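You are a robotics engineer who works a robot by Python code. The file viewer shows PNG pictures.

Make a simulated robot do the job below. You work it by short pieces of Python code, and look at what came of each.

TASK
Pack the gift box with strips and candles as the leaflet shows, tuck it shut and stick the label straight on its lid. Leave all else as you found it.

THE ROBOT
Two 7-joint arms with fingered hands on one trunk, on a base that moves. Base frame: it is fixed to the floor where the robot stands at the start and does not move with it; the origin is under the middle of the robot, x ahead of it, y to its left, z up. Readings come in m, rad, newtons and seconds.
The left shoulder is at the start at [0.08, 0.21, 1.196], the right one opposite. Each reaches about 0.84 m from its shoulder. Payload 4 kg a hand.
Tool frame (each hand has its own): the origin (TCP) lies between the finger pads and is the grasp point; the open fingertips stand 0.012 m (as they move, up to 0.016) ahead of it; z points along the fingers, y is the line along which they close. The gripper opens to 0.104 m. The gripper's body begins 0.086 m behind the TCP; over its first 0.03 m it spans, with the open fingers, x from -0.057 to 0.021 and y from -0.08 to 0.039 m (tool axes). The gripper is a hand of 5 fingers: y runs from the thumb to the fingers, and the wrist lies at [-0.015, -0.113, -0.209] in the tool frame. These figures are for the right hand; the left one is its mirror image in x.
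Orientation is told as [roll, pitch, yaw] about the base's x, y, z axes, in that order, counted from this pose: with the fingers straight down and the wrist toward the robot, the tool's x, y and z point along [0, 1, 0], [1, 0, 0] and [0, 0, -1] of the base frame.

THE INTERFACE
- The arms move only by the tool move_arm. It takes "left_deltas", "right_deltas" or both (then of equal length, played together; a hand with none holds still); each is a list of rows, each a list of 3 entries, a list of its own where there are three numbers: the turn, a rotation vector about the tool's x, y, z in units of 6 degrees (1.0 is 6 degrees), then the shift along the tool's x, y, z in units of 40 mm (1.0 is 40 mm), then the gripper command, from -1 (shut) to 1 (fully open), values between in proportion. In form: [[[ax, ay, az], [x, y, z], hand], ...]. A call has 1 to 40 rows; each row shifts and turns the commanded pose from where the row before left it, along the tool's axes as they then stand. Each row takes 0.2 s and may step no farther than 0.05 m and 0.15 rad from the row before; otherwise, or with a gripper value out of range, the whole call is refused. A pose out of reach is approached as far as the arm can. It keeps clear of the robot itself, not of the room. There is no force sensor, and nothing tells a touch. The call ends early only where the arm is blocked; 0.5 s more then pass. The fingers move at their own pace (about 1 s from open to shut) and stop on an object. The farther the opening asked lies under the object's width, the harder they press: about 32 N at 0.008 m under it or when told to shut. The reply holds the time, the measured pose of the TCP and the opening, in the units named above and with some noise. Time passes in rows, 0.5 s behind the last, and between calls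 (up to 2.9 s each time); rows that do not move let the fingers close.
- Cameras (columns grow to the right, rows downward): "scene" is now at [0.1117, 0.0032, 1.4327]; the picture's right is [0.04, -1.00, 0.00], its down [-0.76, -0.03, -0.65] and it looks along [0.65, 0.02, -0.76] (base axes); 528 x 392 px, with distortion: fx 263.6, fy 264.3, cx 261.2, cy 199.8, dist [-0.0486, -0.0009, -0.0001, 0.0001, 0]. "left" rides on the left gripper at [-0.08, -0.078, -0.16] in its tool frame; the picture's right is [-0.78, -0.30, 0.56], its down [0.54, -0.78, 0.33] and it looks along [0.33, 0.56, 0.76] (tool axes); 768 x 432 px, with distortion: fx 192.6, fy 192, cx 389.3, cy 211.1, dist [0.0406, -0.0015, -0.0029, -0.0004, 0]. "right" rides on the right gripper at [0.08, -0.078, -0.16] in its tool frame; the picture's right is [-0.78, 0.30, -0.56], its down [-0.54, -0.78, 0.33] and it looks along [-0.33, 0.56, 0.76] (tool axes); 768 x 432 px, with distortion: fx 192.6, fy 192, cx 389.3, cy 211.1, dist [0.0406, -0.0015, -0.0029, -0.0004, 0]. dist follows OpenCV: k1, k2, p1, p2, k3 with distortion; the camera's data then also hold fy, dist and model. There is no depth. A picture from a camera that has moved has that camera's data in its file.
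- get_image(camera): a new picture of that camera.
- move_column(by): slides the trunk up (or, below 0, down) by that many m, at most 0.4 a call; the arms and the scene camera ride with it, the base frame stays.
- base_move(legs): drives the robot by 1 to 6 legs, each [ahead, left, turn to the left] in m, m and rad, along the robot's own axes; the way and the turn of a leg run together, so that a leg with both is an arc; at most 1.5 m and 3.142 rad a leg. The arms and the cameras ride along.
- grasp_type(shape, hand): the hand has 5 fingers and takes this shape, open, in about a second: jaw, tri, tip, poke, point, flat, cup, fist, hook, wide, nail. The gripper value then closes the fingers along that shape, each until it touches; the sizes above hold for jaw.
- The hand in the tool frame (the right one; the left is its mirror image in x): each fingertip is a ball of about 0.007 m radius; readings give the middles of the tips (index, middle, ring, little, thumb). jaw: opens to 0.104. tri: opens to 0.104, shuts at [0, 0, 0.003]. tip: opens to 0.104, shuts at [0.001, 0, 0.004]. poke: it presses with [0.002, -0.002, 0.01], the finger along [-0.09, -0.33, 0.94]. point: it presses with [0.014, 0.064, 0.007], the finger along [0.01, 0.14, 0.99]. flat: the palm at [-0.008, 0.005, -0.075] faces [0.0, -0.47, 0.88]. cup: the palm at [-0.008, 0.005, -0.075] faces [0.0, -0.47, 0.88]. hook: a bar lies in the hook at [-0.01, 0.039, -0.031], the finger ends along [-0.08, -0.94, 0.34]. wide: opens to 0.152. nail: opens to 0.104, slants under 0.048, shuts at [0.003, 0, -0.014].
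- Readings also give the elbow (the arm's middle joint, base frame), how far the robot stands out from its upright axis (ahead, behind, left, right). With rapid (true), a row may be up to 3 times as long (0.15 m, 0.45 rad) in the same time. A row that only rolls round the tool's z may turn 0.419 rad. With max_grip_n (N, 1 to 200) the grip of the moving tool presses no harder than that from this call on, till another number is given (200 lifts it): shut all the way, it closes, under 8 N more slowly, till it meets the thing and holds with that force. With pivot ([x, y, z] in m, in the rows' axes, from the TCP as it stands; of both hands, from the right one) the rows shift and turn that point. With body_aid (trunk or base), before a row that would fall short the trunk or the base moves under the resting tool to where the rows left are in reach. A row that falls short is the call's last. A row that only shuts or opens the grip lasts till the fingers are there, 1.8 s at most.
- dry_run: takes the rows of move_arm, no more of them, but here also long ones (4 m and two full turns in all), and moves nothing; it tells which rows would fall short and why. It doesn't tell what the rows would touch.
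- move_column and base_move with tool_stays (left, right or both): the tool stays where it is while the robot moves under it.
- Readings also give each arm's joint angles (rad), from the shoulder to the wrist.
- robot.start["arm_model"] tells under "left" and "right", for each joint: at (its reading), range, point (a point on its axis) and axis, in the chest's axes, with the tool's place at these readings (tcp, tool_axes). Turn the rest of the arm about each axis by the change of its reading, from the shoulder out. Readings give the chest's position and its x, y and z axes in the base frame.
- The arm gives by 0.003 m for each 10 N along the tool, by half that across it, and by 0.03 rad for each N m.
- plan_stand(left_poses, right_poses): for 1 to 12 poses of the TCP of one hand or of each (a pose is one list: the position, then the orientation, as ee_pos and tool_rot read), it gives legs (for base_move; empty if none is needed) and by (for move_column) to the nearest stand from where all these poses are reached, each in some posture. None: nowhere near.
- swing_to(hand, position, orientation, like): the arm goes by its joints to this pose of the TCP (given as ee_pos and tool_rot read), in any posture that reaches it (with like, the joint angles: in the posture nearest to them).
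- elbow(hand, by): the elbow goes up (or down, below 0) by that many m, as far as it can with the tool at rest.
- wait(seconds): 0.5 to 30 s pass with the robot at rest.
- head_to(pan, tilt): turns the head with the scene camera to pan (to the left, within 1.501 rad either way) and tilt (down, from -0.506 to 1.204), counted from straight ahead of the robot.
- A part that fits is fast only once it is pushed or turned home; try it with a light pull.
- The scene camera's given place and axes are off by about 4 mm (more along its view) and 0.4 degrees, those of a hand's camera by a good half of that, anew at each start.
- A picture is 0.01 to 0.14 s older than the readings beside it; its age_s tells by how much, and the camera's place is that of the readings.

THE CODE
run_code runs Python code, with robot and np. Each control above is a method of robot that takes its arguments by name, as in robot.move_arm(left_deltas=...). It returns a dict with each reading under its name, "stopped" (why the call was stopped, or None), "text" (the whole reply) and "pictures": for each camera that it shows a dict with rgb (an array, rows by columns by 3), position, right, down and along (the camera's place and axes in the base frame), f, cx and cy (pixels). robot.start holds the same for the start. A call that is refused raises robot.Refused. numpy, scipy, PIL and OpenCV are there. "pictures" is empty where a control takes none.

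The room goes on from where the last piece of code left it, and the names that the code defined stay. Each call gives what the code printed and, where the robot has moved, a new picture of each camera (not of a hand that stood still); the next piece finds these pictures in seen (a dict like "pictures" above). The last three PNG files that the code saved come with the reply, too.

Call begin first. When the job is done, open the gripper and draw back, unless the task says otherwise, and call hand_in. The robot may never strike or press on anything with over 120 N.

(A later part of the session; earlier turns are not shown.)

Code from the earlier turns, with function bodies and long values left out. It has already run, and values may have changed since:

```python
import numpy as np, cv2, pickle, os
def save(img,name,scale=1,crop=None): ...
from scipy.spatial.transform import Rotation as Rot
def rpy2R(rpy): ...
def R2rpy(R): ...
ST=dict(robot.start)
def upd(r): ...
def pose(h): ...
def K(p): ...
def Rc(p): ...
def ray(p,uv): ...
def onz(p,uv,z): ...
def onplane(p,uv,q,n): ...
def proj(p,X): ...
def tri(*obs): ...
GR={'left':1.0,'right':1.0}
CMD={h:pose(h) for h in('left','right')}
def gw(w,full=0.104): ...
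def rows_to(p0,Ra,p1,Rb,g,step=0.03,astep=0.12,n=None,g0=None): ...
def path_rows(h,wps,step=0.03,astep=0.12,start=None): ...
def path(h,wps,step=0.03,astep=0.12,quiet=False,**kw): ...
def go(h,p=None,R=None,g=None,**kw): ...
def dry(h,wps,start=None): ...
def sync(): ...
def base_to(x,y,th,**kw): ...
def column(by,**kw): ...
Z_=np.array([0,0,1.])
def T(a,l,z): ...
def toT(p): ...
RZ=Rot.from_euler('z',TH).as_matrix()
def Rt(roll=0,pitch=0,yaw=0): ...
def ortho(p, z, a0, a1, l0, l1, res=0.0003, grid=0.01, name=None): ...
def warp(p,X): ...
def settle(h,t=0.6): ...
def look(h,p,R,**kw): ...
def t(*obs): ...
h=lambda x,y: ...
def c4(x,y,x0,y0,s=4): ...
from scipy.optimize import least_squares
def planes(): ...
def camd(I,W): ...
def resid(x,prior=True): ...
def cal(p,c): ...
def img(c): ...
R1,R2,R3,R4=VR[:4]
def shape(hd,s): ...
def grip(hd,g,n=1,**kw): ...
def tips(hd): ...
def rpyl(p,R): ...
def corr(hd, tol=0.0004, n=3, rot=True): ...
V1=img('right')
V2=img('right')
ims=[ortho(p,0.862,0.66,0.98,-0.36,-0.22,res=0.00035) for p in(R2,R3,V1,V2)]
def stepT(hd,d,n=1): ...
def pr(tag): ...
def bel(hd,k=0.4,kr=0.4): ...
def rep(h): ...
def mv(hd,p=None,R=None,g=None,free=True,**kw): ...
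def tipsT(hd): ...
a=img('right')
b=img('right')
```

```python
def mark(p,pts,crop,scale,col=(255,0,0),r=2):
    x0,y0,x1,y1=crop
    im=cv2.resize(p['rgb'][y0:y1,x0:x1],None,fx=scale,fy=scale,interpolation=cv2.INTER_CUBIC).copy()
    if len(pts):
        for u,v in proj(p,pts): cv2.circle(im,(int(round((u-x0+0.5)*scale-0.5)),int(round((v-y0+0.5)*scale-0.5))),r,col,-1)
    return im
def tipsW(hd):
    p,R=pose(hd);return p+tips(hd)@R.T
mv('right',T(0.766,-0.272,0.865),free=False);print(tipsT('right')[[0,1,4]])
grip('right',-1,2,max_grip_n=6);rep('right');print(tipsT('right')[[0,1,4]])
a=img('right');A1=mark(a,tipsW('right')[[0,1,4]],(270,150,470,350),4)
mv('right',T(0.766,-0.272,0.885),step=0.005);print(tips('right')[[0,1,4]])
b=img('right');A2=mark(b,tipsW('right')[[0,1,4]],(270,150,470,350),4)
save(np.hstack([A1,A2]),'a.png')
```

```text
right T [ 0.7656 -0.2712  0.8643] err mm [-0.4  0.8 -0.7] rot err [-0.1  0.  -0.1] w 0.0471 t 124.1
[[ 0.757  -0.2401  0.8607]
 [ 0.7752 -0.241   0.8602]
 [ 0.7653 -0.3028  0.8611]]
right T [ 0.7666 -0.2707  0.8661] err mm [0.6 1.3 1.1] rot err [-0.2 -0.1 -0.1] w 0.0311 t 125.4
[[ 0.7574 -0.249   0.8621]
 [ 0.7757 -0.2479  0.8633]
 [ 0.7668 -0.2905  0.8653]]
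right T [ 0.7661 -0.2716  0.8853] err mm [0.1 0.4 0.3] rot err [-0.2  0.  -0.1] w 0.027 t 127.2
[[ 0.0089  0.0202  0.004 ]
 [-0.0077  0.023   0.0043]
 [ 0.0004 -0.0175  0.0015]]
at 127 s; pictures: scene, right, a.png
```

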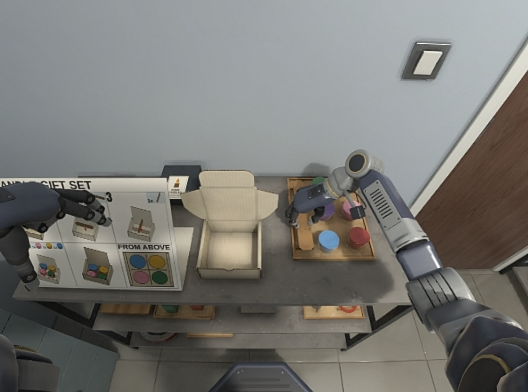

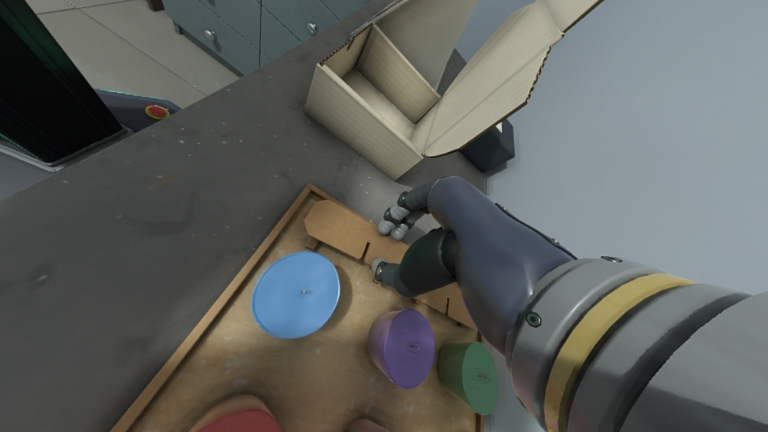

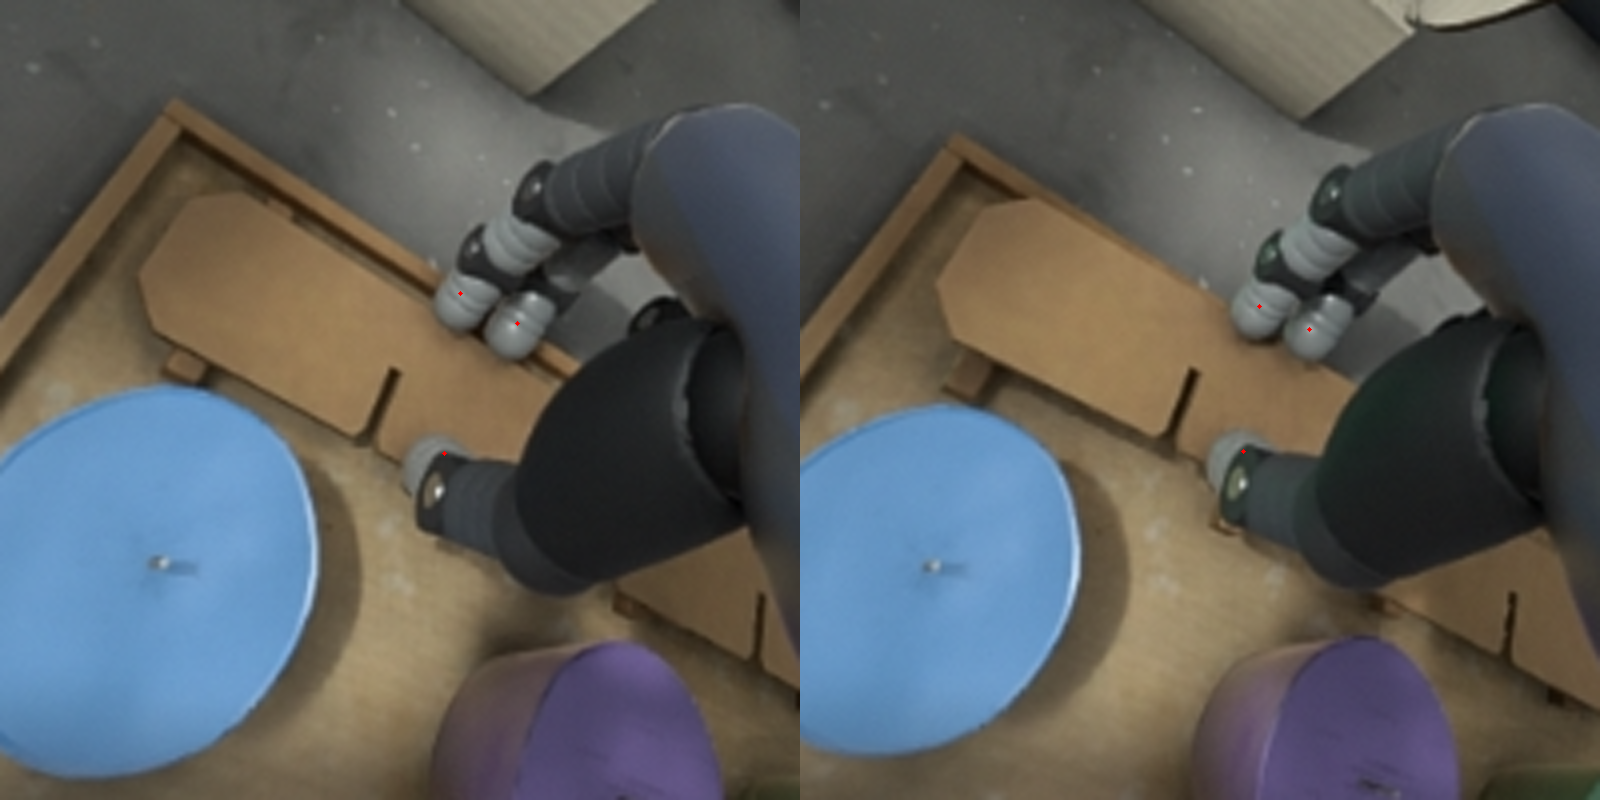

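```python
upd(robot.wait(seconds=0.5));rep('right');print(tips('right')[[0,1,4]])
c=img('right');s_=img('scene');l_=img('left')
A1=mark(c,tipsW('right')[[0,1,4]],(270,150,470,350),4)
u,v=proj(s_,pose('right')[0])[0].astype(int);A2=mark(s_,tipsW('right')[[0,1,4]],(u-40,v-40,u+40,v+40),10)
save(np.hstack([A1,A2]),'a.png')
u,v=proj(l_,pose('right')[0])[0].astype(int);save(mark(l_,tipsW('right')[[0,1,4]],(u-40,v-40,u+40,v+40),10),'b.png')
```

```text
right T [ 0.7661 -0.2716  0.8853] err mm [0.  0.2 0.2] rot err [-0.1  0.  -0.1] w 0.027 t 127.7
[[ 0.0089  0.0202  0.004 ]
 [-0.0077  0.023   0.0043]
 [ 0.0004 -0.0175  0.0015]]
at 128 s; pictures: scene, a.png, b.png
```

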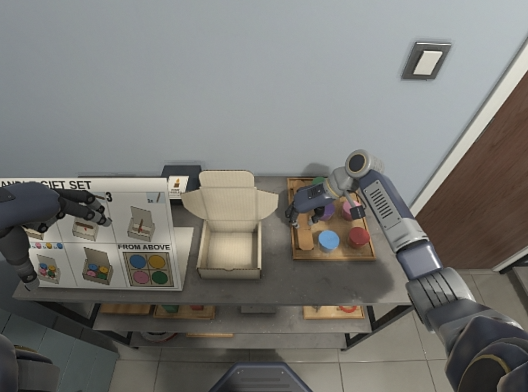

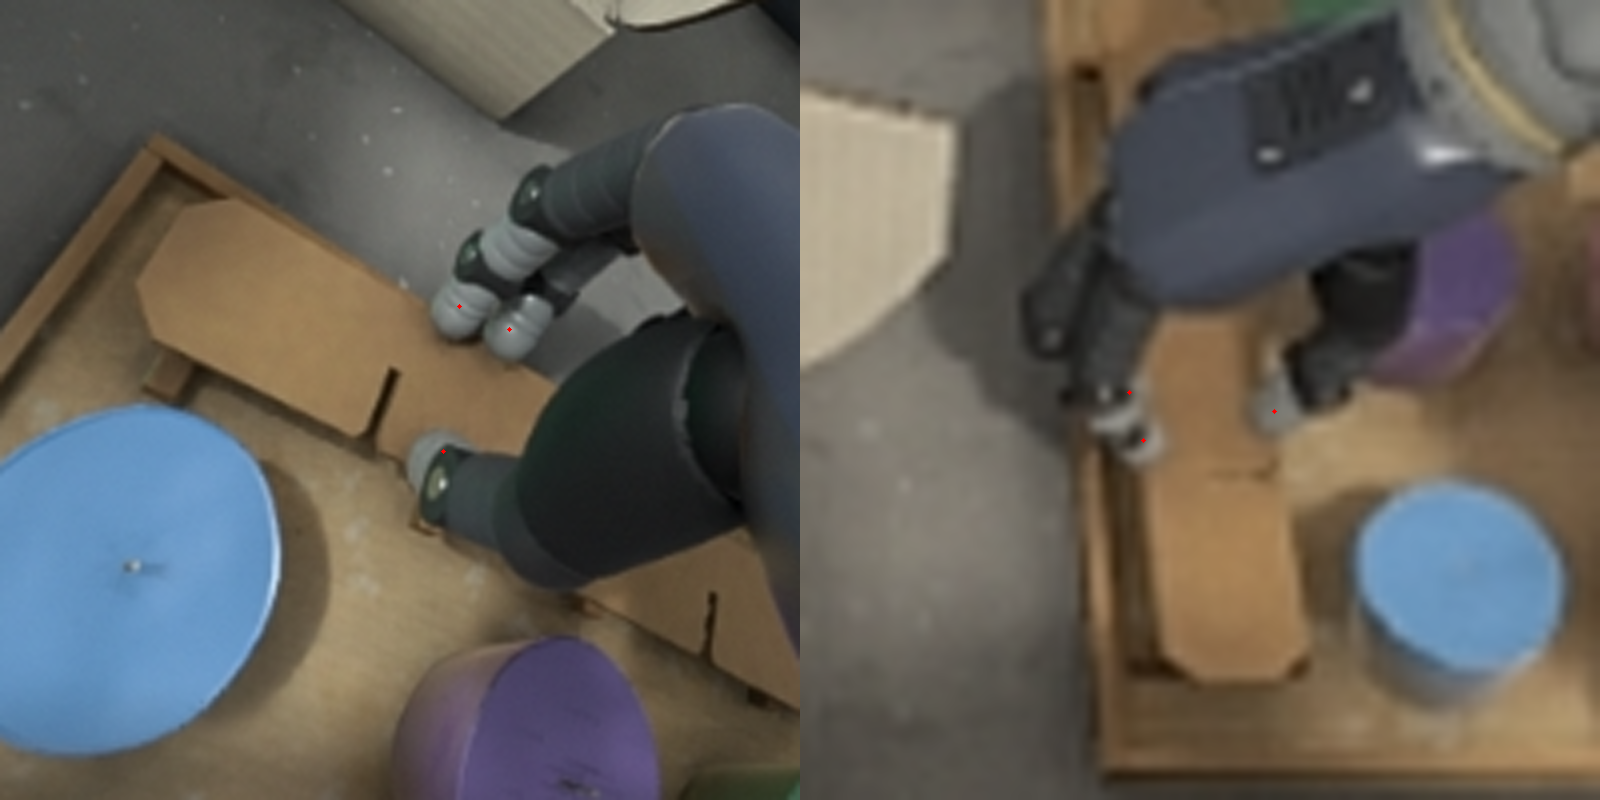

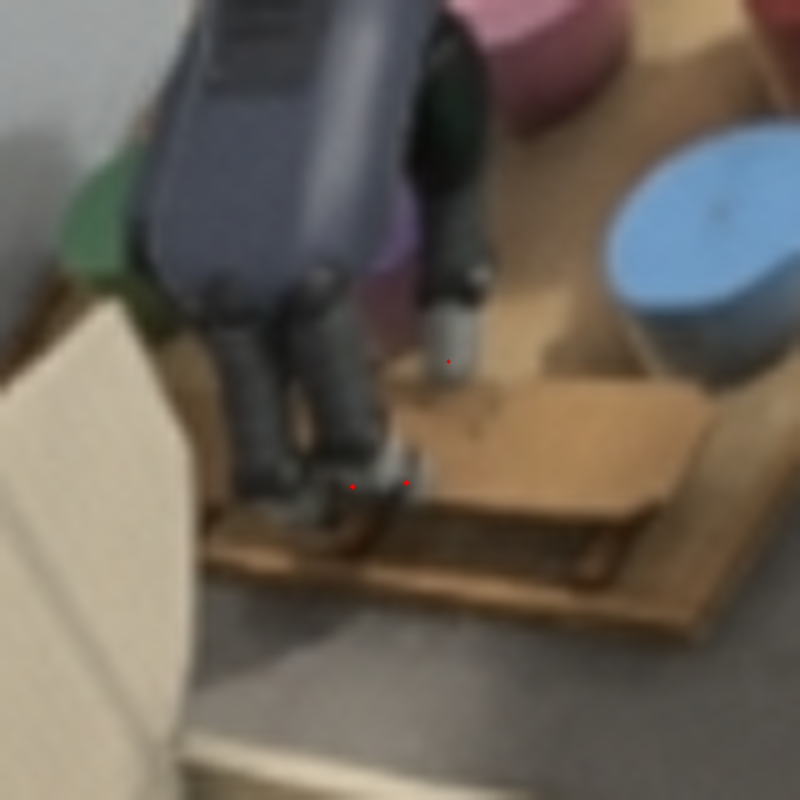

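```python
SL,SW,CH=0.125,0.0395,0.010
def strip_outline(z=0):
    a,b=SL/2,SW/2
    return np.array([(a,b-CH,z),(a-CH,b,z),(-a+CH,b,z),(-a,b-CH,z),(-a,-b+CH,z),(-a+CH,-b,z),(-0.004,-b,z),(-0.0017,-b+0.003,z),(-0.0017,0,z),(0.0017,0,z),(0.0017,-b+0.003,z),(0.004,-b,z),(a-CH,-b,z),(a,-b+CH,z)])
us,vs=proj(s_,pose('right')[0])[0].astype(int);ul,vl=proj(l_,pose('right')[0])[0].astype(int)
rr=lambda x,y:(c,c4(x,y,270,150));ss=lambda x,y:(s_,c4(x-800,y,us-40,vs-40,10));ll=lambda x,y:(l_,c4(x,y,ul-40,vl-40,10))
for nm,o in dict(c1=(rr(233,198),ss(1162,657),ll(632,522)),c2=(rr(181,207),ss(1190,683),ll(668,497)),c3=(rr(135,287),ss(1278,683),ll(712,405)),c4=(rr(151,336),ss(1308,650),ll(690,382))).items():
    X,res=tri(*o);p_,R_=pose('right');print(nm,toT(X),res,R_.T@(X-p_))
print(t((V1,proj(V1,T(0.7468,-0.271,0.862))[0]),(V2,proj(V2,T(0.749,-0.2722,0.862))[0]),(R2,proj(R2,T(0.748,-0.2702,0.862))[0]),(R3,proj(R3,T(0.7477,-0.2693,0.862))[0])))
```

```text
c1 [ 0.6941 -0.2535  0.8697] [0.0011, 0.0009, 0.0019] [0.072  0.018  0.0155]
c2 [ 0.6867 -0.2615  0.8696] [0.001, 0.0017, 0.001] [0.0794 0.01   0.0157]
c3 [ 0.6871 -0.2855  0.8734] [0.0012, 0.0029, 0.0022] [ 0.079 -0.014  0.012]
c4 [ 0.6963 -0.2935  0.8736] [0.0008, 0.0017, 0.0017] [ 0.0697 -0.0219  0.0118]
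(array([ 0.749 , -0.2698,  0.8582]), [0.0006, 0.0015, 0.0009, 0.0008])
at 128 s; pictures: none, as the robot has not moved
```

```python
mv('right',T(0.766,-0.279,0.880),step=0.004)
mv('right',T(0.766,-0.279,0.868),step=0.003,free=False)
grip('right',gw(0.047),2);rep('right')
mv('right',T(0.766,-0.279,0.89),step=0.005)
a=img('right');l_=img('left');s_=img('scene')
ims=[ortho(p,0.857,0.66,0.83,-0.34,-0.22,res=0.0003) for p in(a,l_,s_,R3)]
save(np.hstack(ims),'a.png')
```

```text
right T [ 0.7654 -0.2802  0.879 ] err mm [-0.6 -1.2 -1. ] rot err [-0.1  0.  -0.1] w 0.027 t 129.0
right T [ 0.7667 -0.2781  0.8672] err mm [ 0.7  0.9 -0.8] rot err [-0.1  0.  -0. ] w 0.027 t 130.7
right T [ 0.7668 -0.2783  0.8672] err mm [ 0.8  0.7 -0.8] rot err [-0.1  0.  -0. ] w 0.046 t 131.8
right T [ 0.7665 -0.279   0.8907] err mm [ 0.5 -0.   0.7] rot err [-0.1  0.  -0. ] w 0.0463 t 133.7
at 134 s; pictures: scene, right, a.png
```

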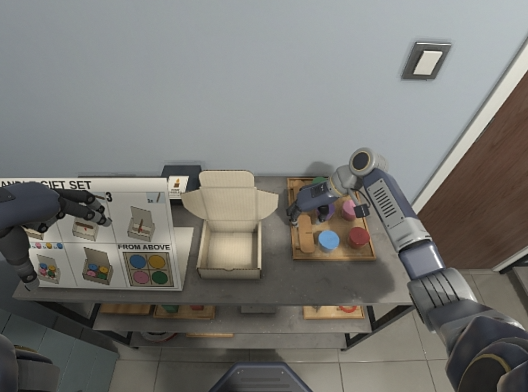

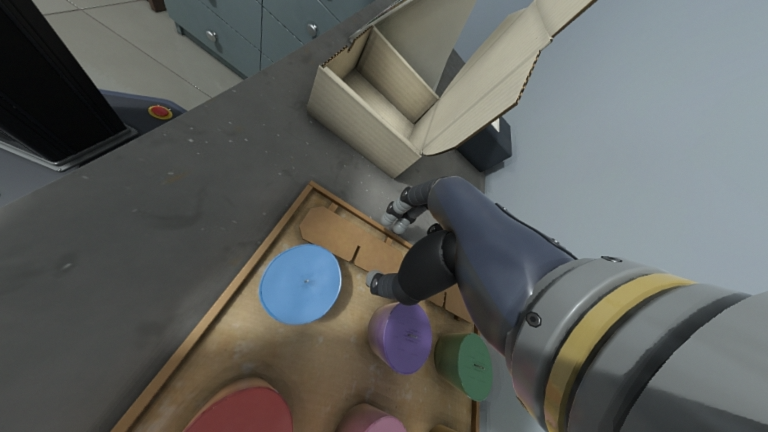

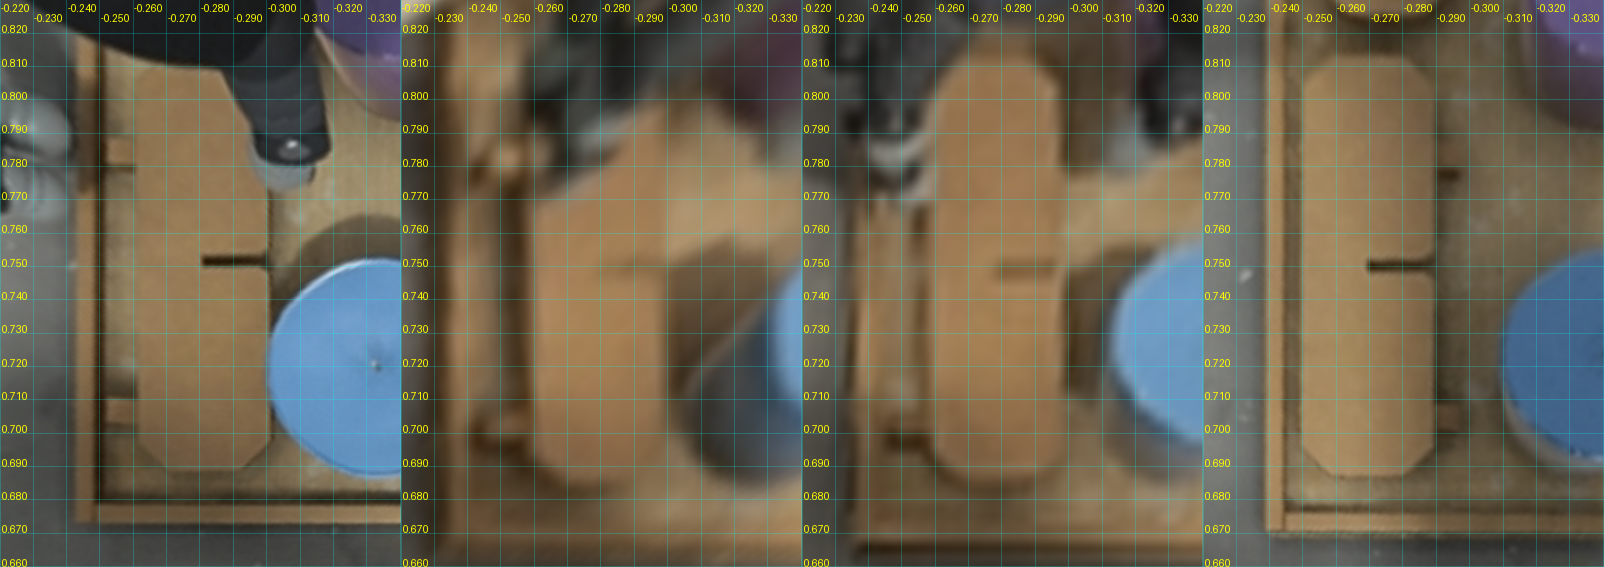

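```python
mv('right',T(0.766,-0.2815,0.866),g=gw(0.044),step=0.006)
mv('right',T(0.766,-0.2825,0.862),step=0.002,free=False);print(tipsT('right')[[0,1,4]])
mv('right',T(0.766,-0.284,0.8595),step=0.002,free=False);print(tipsT('right')[[0,1,4]])
grip('right',gw(0.030),2,max_grip_n=6);rep('right');print(tipsT('right')[[0,1,4]])
a=img('right');A1=mark(a,tipsW('right')[[0,1,4]],(270,150,470,350),4)
mv('right',T(0.766,-0.281,0.885),step=0.005);print(tips('right')[[0,1,4]])
b=img('right');A2=mark(b,tipsW('right')[[0,1,4]],(270,150,470,350),4)
save(np.hstack([A1,A2]),'a.png')
def around(p,X,hw,scale,pts=()):
    u,v=proj(p,X)[0].astype(int);H,W=p['rgb'].shape[:2]
    u=int(np.clip(u,hw,W-hw));v=int(np.clip(v,hw,H-hw));return mark(p,pts,(u-hw,v-hw,u+hw,v+hw),scale)
save(np.hstack([around(img(c_),pose('right')[0],40,10) for c_ in('left','scene')]),'b.png')
```

```text
right T [ 0.766  -0.2814  0.8654] err mm [-0.   0.1 -0.6] rot err [ 0.1 -0.  -0. ] w 0.0427 t 135.6
right T [ 0.7662 -0.2817  0.8612] err mm [ 0.2  0.8 -0.8] rot err [-0.1  0.  -0. ] w 0.0427 t 136.7
[[ 0.7561 -0.2528  0.8569]
 [ 0.7736 -0.2528  0.8579]
 [ 0.7661 -0.3114  0.8592]]
right T [ 0.7667 -0.2836  0.8595] err mm [0.7 0.4 0. ] rot err [-0.1  0.  -0. ] w 0.0427 t 138.1
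[[ 0.7567 -0.2547  0.8552]
 [ 0.7742 -0.2547  0.8562]
 [ 0.7666 -0.3133  0.8575]]
right T [ 0.7665 -0.2834  0.8596] err mm [0.5 0.6 0.1] rot err [-0.1  0.  -0. ] w 0.0361 t 139.4
[[ 0.7576 -0.2593  0.856 ]
 [ 0.7758 -0.2591  0.8559]
 [ 0.7663 -0.3091  0.8567]]
right T [ 0.7673 -0.2816  0.8857] err mm [ 1.3 -0.6  0.7] rot err [-0.1  0.  -0. ] w 0.0349 t 141.5
[[ 0.009   0.0241  0.0035]
 [-0.0092  0.0244  0.0036]
 [-0.0014 -0.0264  0.0031]]
at 142 s; pictures: scene, right, a.png, b.png
```

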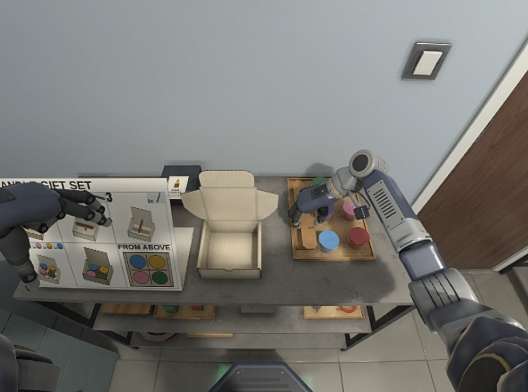

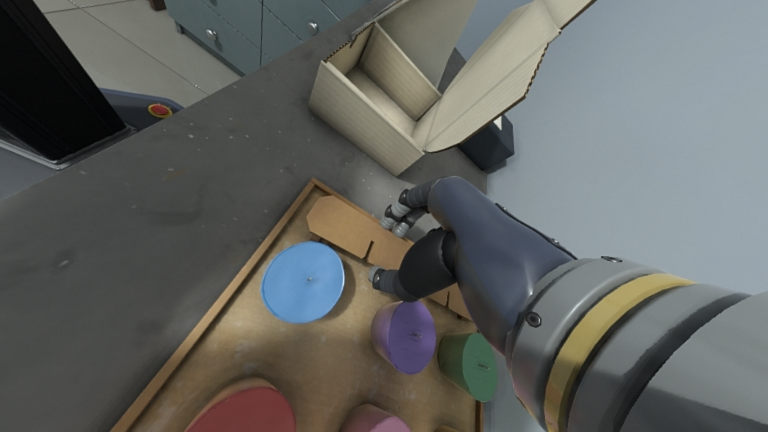

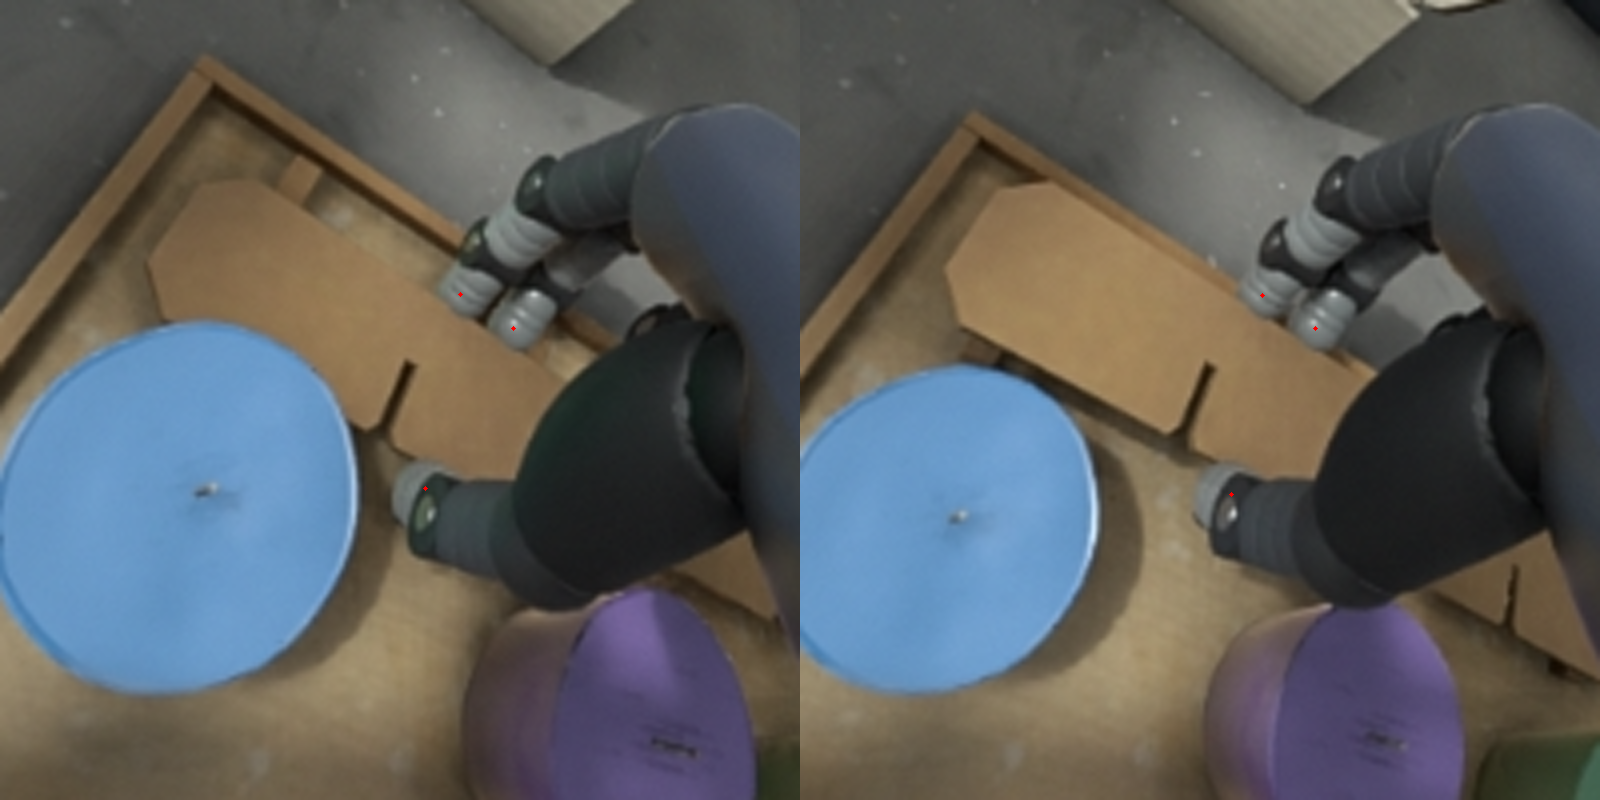

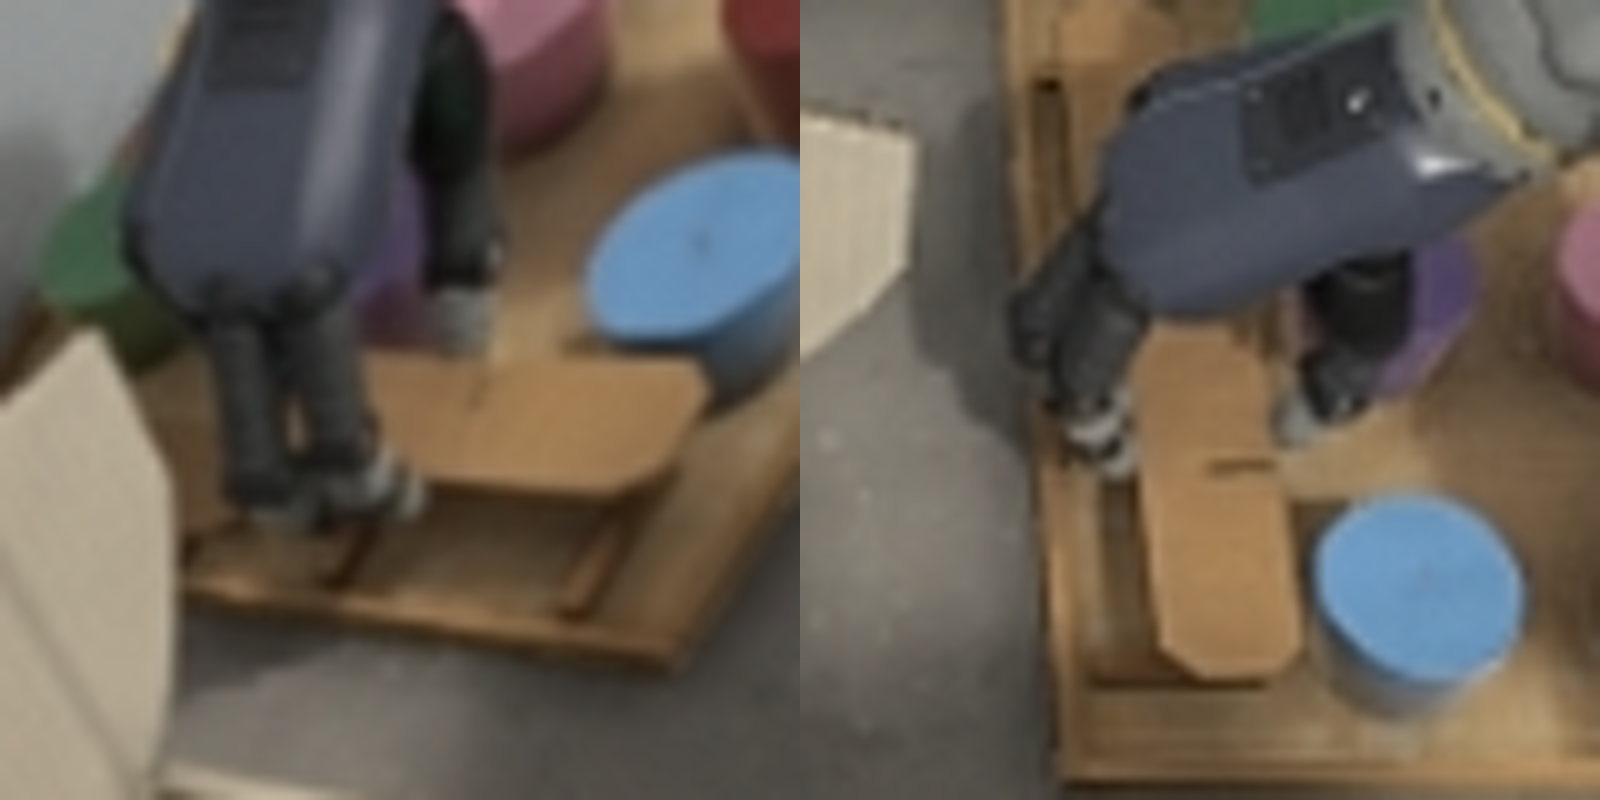

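```python
def fk(hd,q=None):
    m=robot.start['arm_model'][hd];q=np.array(ST[hd+'_joint angles'] if q is None else q)
    R=np.eye(3);t_=np.zeros(3);pts=[]
    for i in range(7):
        c_=np.array(m['point'][i]);pts.append(R@c_+t_)
        Ri=Rot.from_rotvec(np.array(m['axis'][i])/np.linalg.norm(m['axis'][i])*(q[i]-m['at'][i])).as_matrix()
        t_=t_+R@(c_-Ri@c_);R=R@Ri
    C=np.array(ST['chest axes']).T;o=np.array(ST['chest position'])
    return np.array([C@p+o for p in pts]),C@(R@np.array(m['tcp'])+t_)+o,C@R@np.array(m['tool_axes']).T
def arm(hd):
    pts,p,R=fk(hd);print(hd,'q',ST[hd+'_joint angles'],'elbow',toT(pts[3]).round(3),'j6',toT(pts[5]).round(3),'j7',toT(pts[6]).round(3))
mv('right',T(0.75,-0.285,0.98),step=0.02)
H=T(0.64,-0.22,1.08)
dry('right',[(T(0.66,-0.27,1.06),Rt(yaw=60)),(H,Rt(yaw=35))])
X_=Rt(yaw=35)[:,0]
dry('left',[(H+X_*0.16+Z_*0.05,Rt(pitch=-90,yaw=-55)),(H+X_*0.068,None)])
arm('left');arm('right')
```

```text
right T [ 0.7511 -0.285   0.9797] err mm [ 1.1 -0.  -0.3] rot err [-0.1 -0.1  0. ] w 0.0349 t 143.5
7 every row is in reach
right fingertips at the last pose, as now bent (base frame): [[0.683, -0.053, 1.076], [0.696, -0.064, 1.076], [0.688, -0.097, 1.146], [0.696, -0.106, 1.151], [0.655, -0.096, 1.077]]
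14 left hand would fall short: row 5 (row 5: the arm would meet the robot's body; short by 0.012 m and 0.087 rad; another posture of the arm reaches the last pose; with body_aid the robot looks for a place from which the rows are in reach)
left fingertips at the last pose, as now bent (base frame): [[0.618, -0.04, 1.138], [0.631, -0.027, 1.139], [0.599, 0.024, 1.073], [0.602, 0.037, 1.071], [0.624, -0.033, 1.02]]
left q [1.735, 1.328, -0.745, 2.318, 1.932, -1.682, 0.096] elbow [0.263 0.342 1.199] j6 [0.43  0.192 1.399] j7 [0.466 0.171 1.344]
right q [0.55, 0.834, -0.782, 1.314, 1.211, -1.693, -1.157] elbow [ 0.498 -0.482  1.074] j6 [ 0.763 -0.4    1.191] j7 [ 0.763 -0.358  1.135]
at 143 s; pictures: scene, right
```

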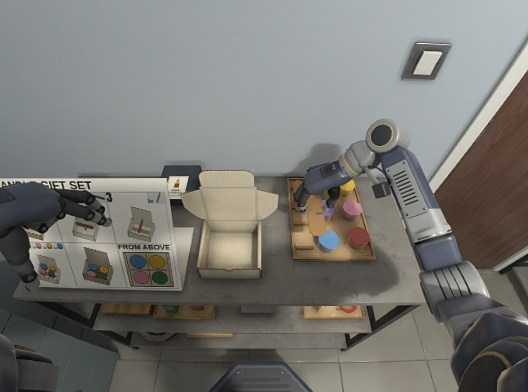

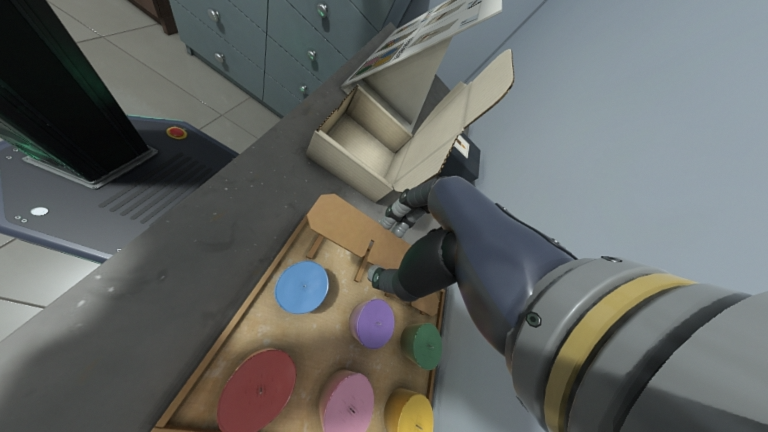

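```python
RH=Rt(roll=25,yaw=25);H=T(0.68,-0.29,1.08)
MA=np.array([[0,1,0],[0,0,-1],[-1,0,0.]]).T
MB=np.array([[0,0,1],[0,1,0],[-1,0,0.]]).T
print(np.linalg.det(MA),np.linalg.det(MB))
X_=RH[:,0]
dry('right',[(H,RH)])
dry('left',[(T(0.62,-0.03,1.18),Rt(roll=-30,yaw=-20)),(H+X_*0.16,RH@MA),(H+X_*0.068,None),(H+X_*0.12,None),(None,RH@MB)])
```

```text
1.0 1.0
9 every row is in reach
right fingertips at the last pose, as now bent (base frame): [[0.741, -0.114, 1.079], [0.75, -0.126, 1.072], [0.754, -0.179, 1.129], [0.761, -0.191, 1.128], [0.705, -0.151, 1.077]]
28 every row is in reach
left fingertips at the last pose, as now bent (base frame): [[0.71, -0.021, 1.138], [0.707, -0.015, 1.121], [0.618, -0.007, 1.131], [0.61, 0.0, 1.124], [0.614, -0.089, 1.13]]
at 143 s; pictures: scene
```

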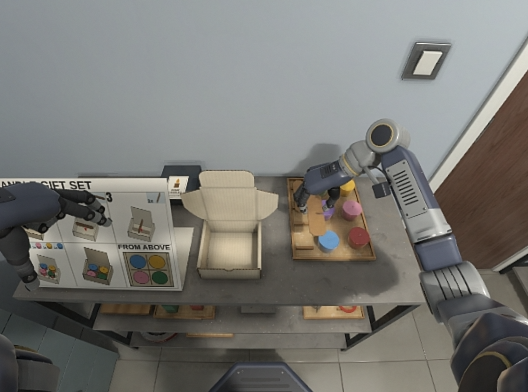

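```python
mv('right',H,RH,step=0.02,astep=0.08)
path('left',[(T(0.62,-0.03,1.18),Rt(roll=-30,yaw=-20),gw(0.034)),(H+X_*0.16,RH@MA)],astep=0.1);settle('left');bel('left');arm('left');arm('right')
def fit_strip(ps,c0,R0_,iters=(6,4,2.5,1.5,1.5),th=0.003,prior=(0.004,0.08),verbose=True):
    # fits centre and axes of the strip to colour edges in the pictures ps
    O=strip_outline();segs=[]
    for i in range(len(O)):
        a,b=O[i],O[(i+1)%len(O)];n=max(1,int(np.linalg.norm(b-a)/0.002))
        d=(b-a)/np.linalg.norm(b-a);nn=np.array([d[1],-d[0],0])
        for k in range(n): segs.append((a+(b-a)*(k+0.5)/n,d,nn))
    Pm=np.array([s[0] for s in segs]);Dm=np.array([s[1] for s in segs]);Nm=np.array([s[2] for s in segs])
    x=np.zeros(6)
    def PR(x): return c0+x[:3],Rot.from_rotvec(x[3:]).as_matrix()@R0_
    labs=[cv2.cvtColor(p['rgb'].astype(np.float32)/255,cv2.COLOR_RGB2Lab) for p in ps]
    for rad in iters:
        c_,R_=PR(x);obs=[]
        for p,lab in zip(ps,labs):
            v=(p['position']-c_)@R_
            sg=np.sign(v[2]);side=np.einsum('ni,ni->n',Nm,v-Pm)>0
            Q=Pm.copy();Q[:,2]=np.where(side,-sg,sg)*th/2
            W=c_+Q@R_.T;uv=proj(p,W);tt=proj(p,W+Dm@R_.T*0.001)-uv;tt/=np.linalg.norm(tt,axis=1)[:,None]
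            nn=np.c_[tt[:,1],-tt[:,0]];s2=np.sign(np.einsum('ni,ni->n',nn,proj(p,W+Nm@R_.T*0.001)-uv));nn*=s2[:,None]
            ts=np.arange(-rad-1,rad+1.01,0.25);S=(uv[:,None]+ts[None,:,None]*nn[:,None]).astype(np.float32)
            prof=cv2.remap(lab,S[...,0],S[...,1],cv2.INTER_LINEAR)
            g=np.linalg.norm((prof[:,8:]-prof[:,:-8])*[0.6,1.5,1.5],axis=2);inn=prof[:,:-8]
            hue=np.degrees(np.arctan2(inn[...,2],inn[...,1]));ch=np.hypot(inn[...,1],inn[...,2])
            g=g*((hue>50)&(hue<88)&(ch>9))*np.exp(-0.5*(ts[4:-4]/rad)**2)
            k=g.argmax(1);ok=(g.max(1)>4)&(k>0)&(k<g.shape[1]-1)
            obs.append((p,Q[ok],(uv+ts[4:-4][k][:,None]*nn)[ok],nn[ok]))
        def f(x):
            c_,R_=PR(x)
            return np.concatenate([np.einsum('ni,ni->n',proj(p,c_+Q@R_.T)-e,nn)/0.4 for p,Q,e,nn in obs if len(Q)]+[x[:3]/prior[0],x[3:]/prior[1]])
        so=least_squares(f,x,loss='cauchy',f_scale=max(1,rad/2),x_scale=[.001]*3+[.01]*3);x=so.x
    c_,R_=PR(x)
    if verbose: print('n',[len(o[1]) for o in obs],'med px',np.median(abs(so.fun))*0.4,'shift',(R0_.T@x[:3]*1000).round(1),'rot',np.degrees(R0_.T@x[3:]).round(1))
    return c_,R_
def show_strip(ps,c_,R_,name='a.png',size=520):
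    ims=[]
    for p in ps:
        W=c_+strip_outline()@R_.T;uv=proj(p,W);hw=int(min(190,max(np.ptp(uv[:,0]),np.ptp(uv[:,1]))*0.65+8))
        im=around(p,proj_c(p,uv),hw,size/(2*hw),W);ims.append(cv2.resize(im,(size,size)))
    save(np.hstack(ims),name)
def proj_c(p,uv):
    o,d=ray(p,tuple((uv.min(0)+uv.max(0))/2));return o+d*0.3
ps=[img(c_) for c_ in('right','left','scene')]
p_,R_=pose('right')
cS,RS=fit_strip(ps,p_+R_@np.array([0.016,0,0.004]),R_)
print(R_.T@(cS-p_));show_strip(ps,cS,RS)
```

```text
right T [ 0.679  -0.2909  1.0817] err mm [-1.  -0.9  1.7] rot err [0.  0.3 0.2] w 0.0358 t 147.5
left T [ 0.6187 -0.1592  1.1486] err mm [-0.  -0.6  1. ] rot err [0.  0.2 0.1] w 0.0349 t 152.0
left q [1.691, 0.478, -1.986, 2.135, 1.937, -0.627, -1.302] elbow [0.289 0.203 1.022] j6 [0.53  0.062 1.135] j7 [0.559 0.    1.149]
right q [0.744, 0.621, -0.62, 1.944, 1.037, -1.773, 0.166] elbow [ 0.436 -0.477  1.031] j6 [ 0.621 -0.432  1.264] j7 [ 0.649 -0.392  1.214]
n [122, 147, 141] med px 0.2437555033840446 shift [ 0.4 -0.4  0.5] rot [-1.6  1.2 -0.1]
[ 0.0164 -0.0004  0.0045]
at 153 s; pictures: scene, right, left, a.png
```

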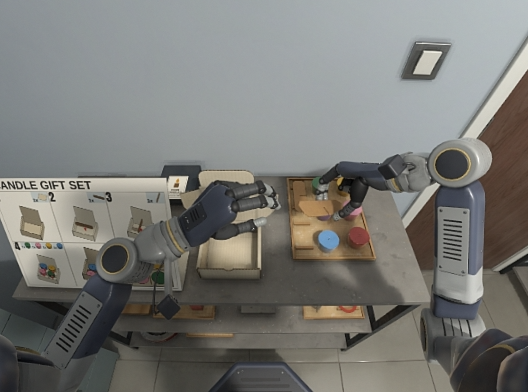

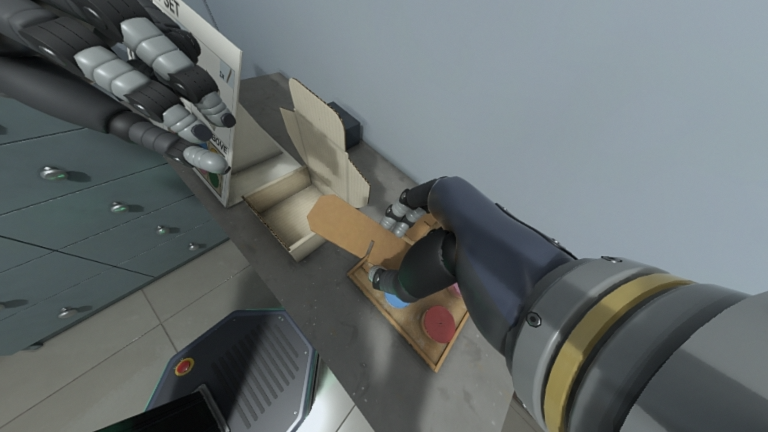

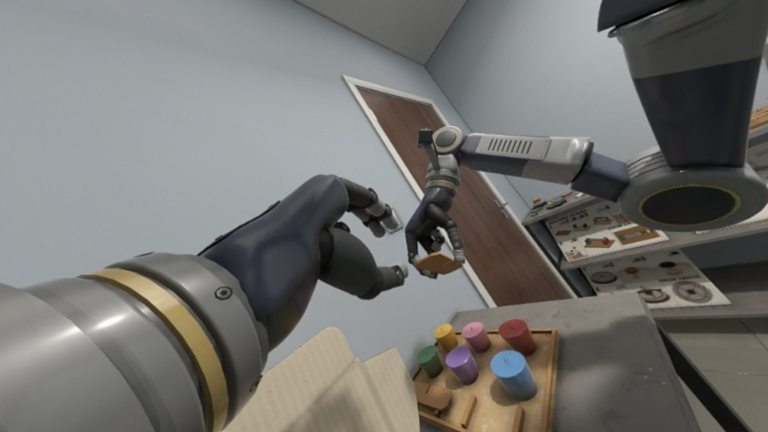

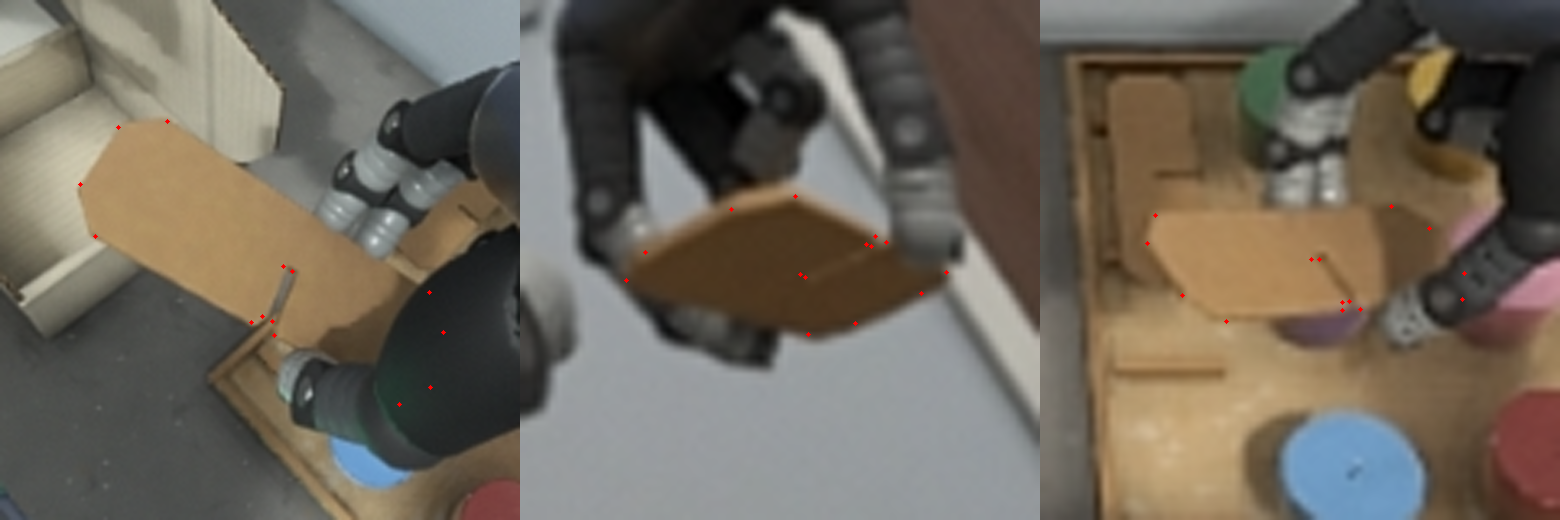

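```python
pL=cS+RS[:,0]*0.050
mv('left',pL+RS[:,0]*0.035,RS@MA,gw(0.024),step=0.02)
mv('left',pL,RS@MA,step=0.01)
ps=[img(c_) for c_ in('right','left','scene')]
cS,RS=fit_strip(ps,cS,RS,iters=(3,2,1.5));show_strip(ps,cS,RS)
print('left tips in strip frame',((tipsW('left')-cS)@RS*1000).round(1)[[0,1,4]])
```

```text
left T [ 0.6396 -0.209   1.1211] err mm [-0.4 -1.8 -0.2] rot err [-0.1  0.1  0.4] w 0.0245 t 154.8
left T [ 0.6521 -0.2355  1.1058] err mm [-1.3  0.1 -0. ] rot err [-0.1  0.1  0.4] w 0.0245 t 156.7
n [96, 138, 109] med px 0.23550773486095236 shift [ 0.5 -0.3 -0.4] rot [ 1.2  0.3 -0.2]
left tips in strip frame [[ 45.5  -9.6 -17.7]
 [ 46.1   7.6 -17.4]
 [ 46.7  -1.   19.6]]
at 157 s; pictures: scene, left, a.png
```

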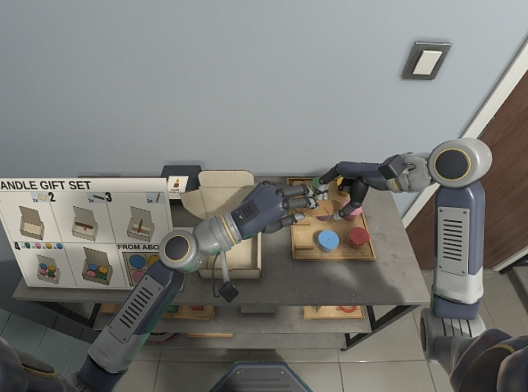

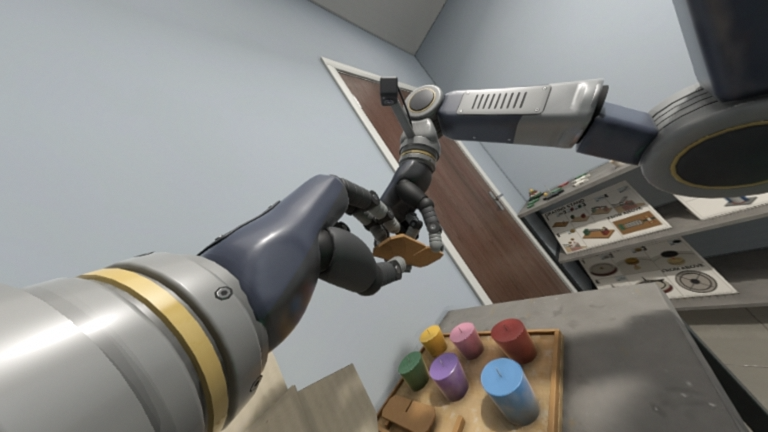

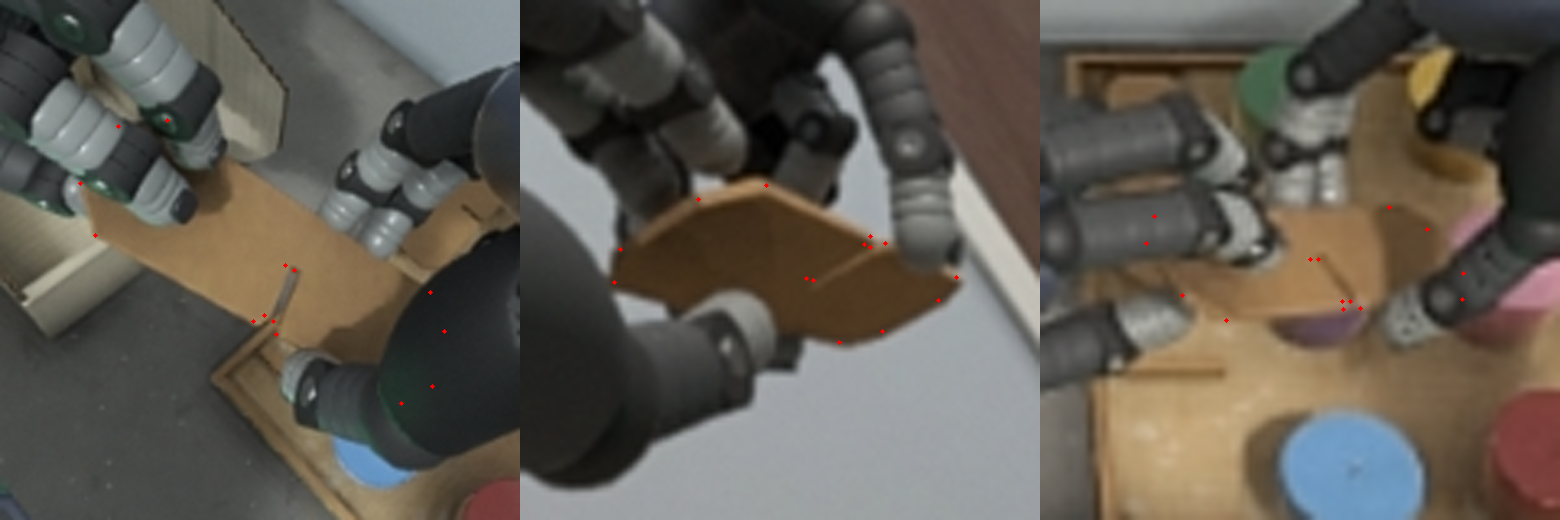

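```python
mv('left',CMD['left'][0]-RS[:,2]*0.0008,None,gw(0.010))
grip('left',-1,3,max_grip_n=12);rep('left');print(tips('left')[[0,1,4]])
if ST['left_gripper_width']<0.006:
    print('left tips in strip frame',((tipsW('left')-cS)@RS*1000).round(1)[[0,1,4]])
ps=[img(c_) for c_ in('right','left','scene')]
cS,RS=fit_strip(ps,cS,RS,iters=(3,2,1.5));show_strip(ps,cS,RS)
```

```text
left T [ 0.6533 -0.2372  1.1071] err mm [ 0.3 -1.3  0.6] rot err [-0.1  0.   0.2] w 0.0101 t 158.5
left T [ 0.6534 -0.2373  1.107 ] err mm [ 0.3 -0.8  0.2] rot err [-0.1  0.1  0.1] w 0.0 t 159.8
[[-0.01    0.0061  0.0043]
 [ 0.0077  0.0072  0.0028]
 [-0.0009 -0.0062  0.003 ]]
left tips in strip frame [[ 44.4 -10.2  -7.1]
 [ 45.9   7.4  -8.5]
 [ 45.7  -0.9   5. ]]
n [97, 119, 110] med px 0.2388130597341668 shift [-0.6 -0.2 -0.2] rot [-1.2  0.6 -0.5]
at 160 s; pictures: scene, left, a.png
```

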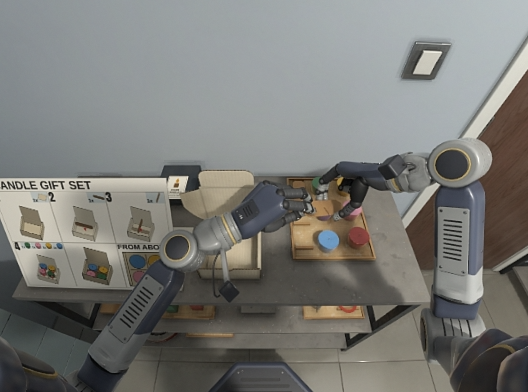

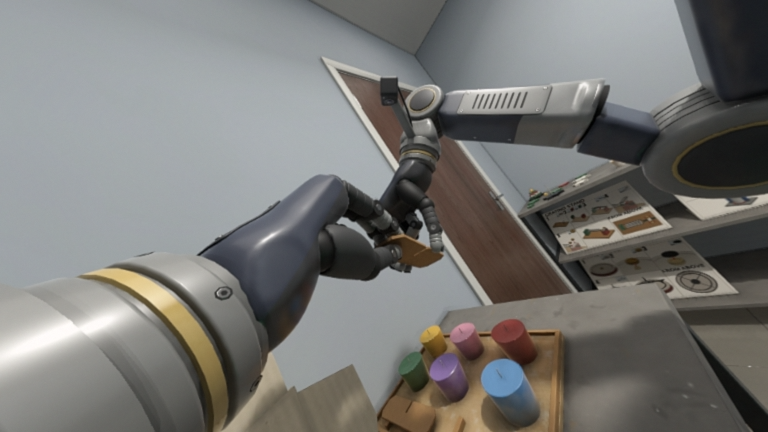

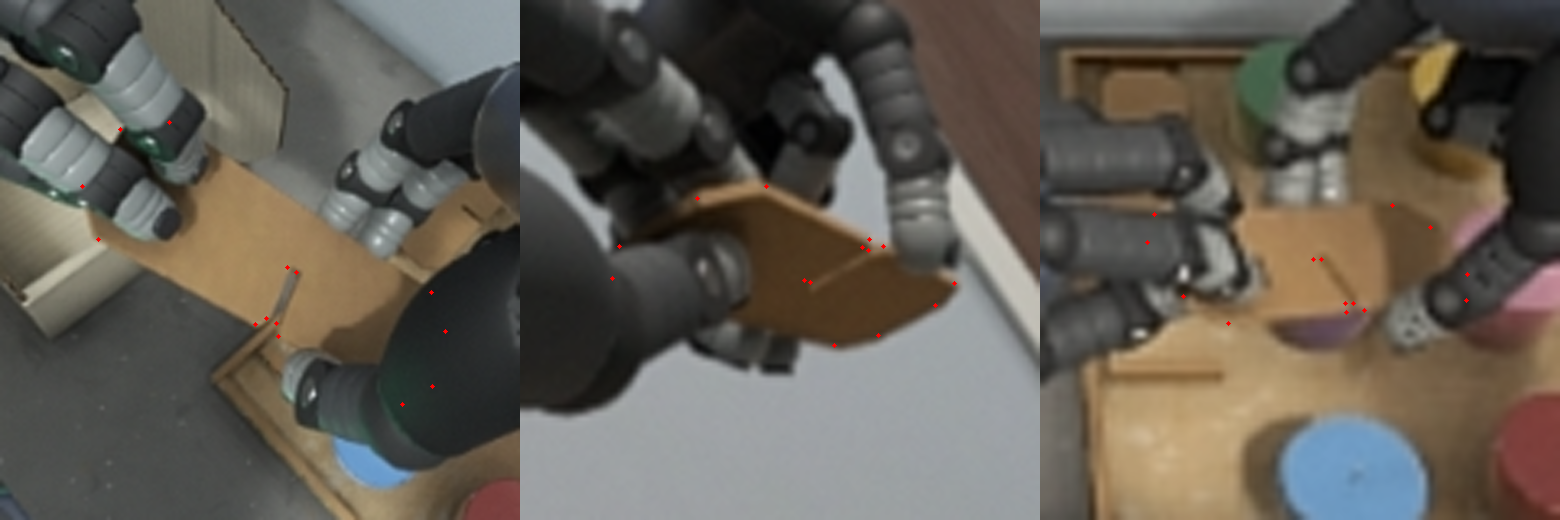

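```python
grip('right',gw(0.056),2)
mv('right',CMD['right'][0]-RH[:,2]*0.07-RH[:,0]*0.02,step=0.015)
print(tips('left')[[0,1,4]])
ps=[img(c_) for c_ in('right','left','scene')]
cS,RS=fit_strip(ps,cS,RS,iters=(4,3,2,1.5));show_strip(ps,cS,RS)
def inhand(hd,c_,R_):
    p,R=CMD[hd];o=(R.T@(c_-p),R.T@R_);print('in hand',o[0]*1000,'\n',o[1].round(3));return o
def outhand(hd,o):
    p,R=CMD[hd];return p+R@o[0],R@o[1]
IH=inhand('left',cS,RS)
```

```text
right T [ 0.7019 -0.3342  1.1345] err mm [ 2.1 -0.7 -1.2] rot err [0.1 0.4 0.2] w 0.0554 t 164.1
[[-0.01    0.0061  0.0043]
 [ 0.0079  0.0074  0.0026]
 [-0.0009 -0.0062  0.003 ]]
n [139, 118, 135] med px 0.20971999025485194 shift [-0.5 -1.   1.3] rot [-2.6  0.5  0.7]
in hand [-1.1133 -1.9957 50.4626] 
 [[ 0.003  0.999  0.047]
 [ 0.025  0.047 -0.999]
 [-1.     0.004 -0.025]]
at 164 s; pictures: scene, right, a.png
```

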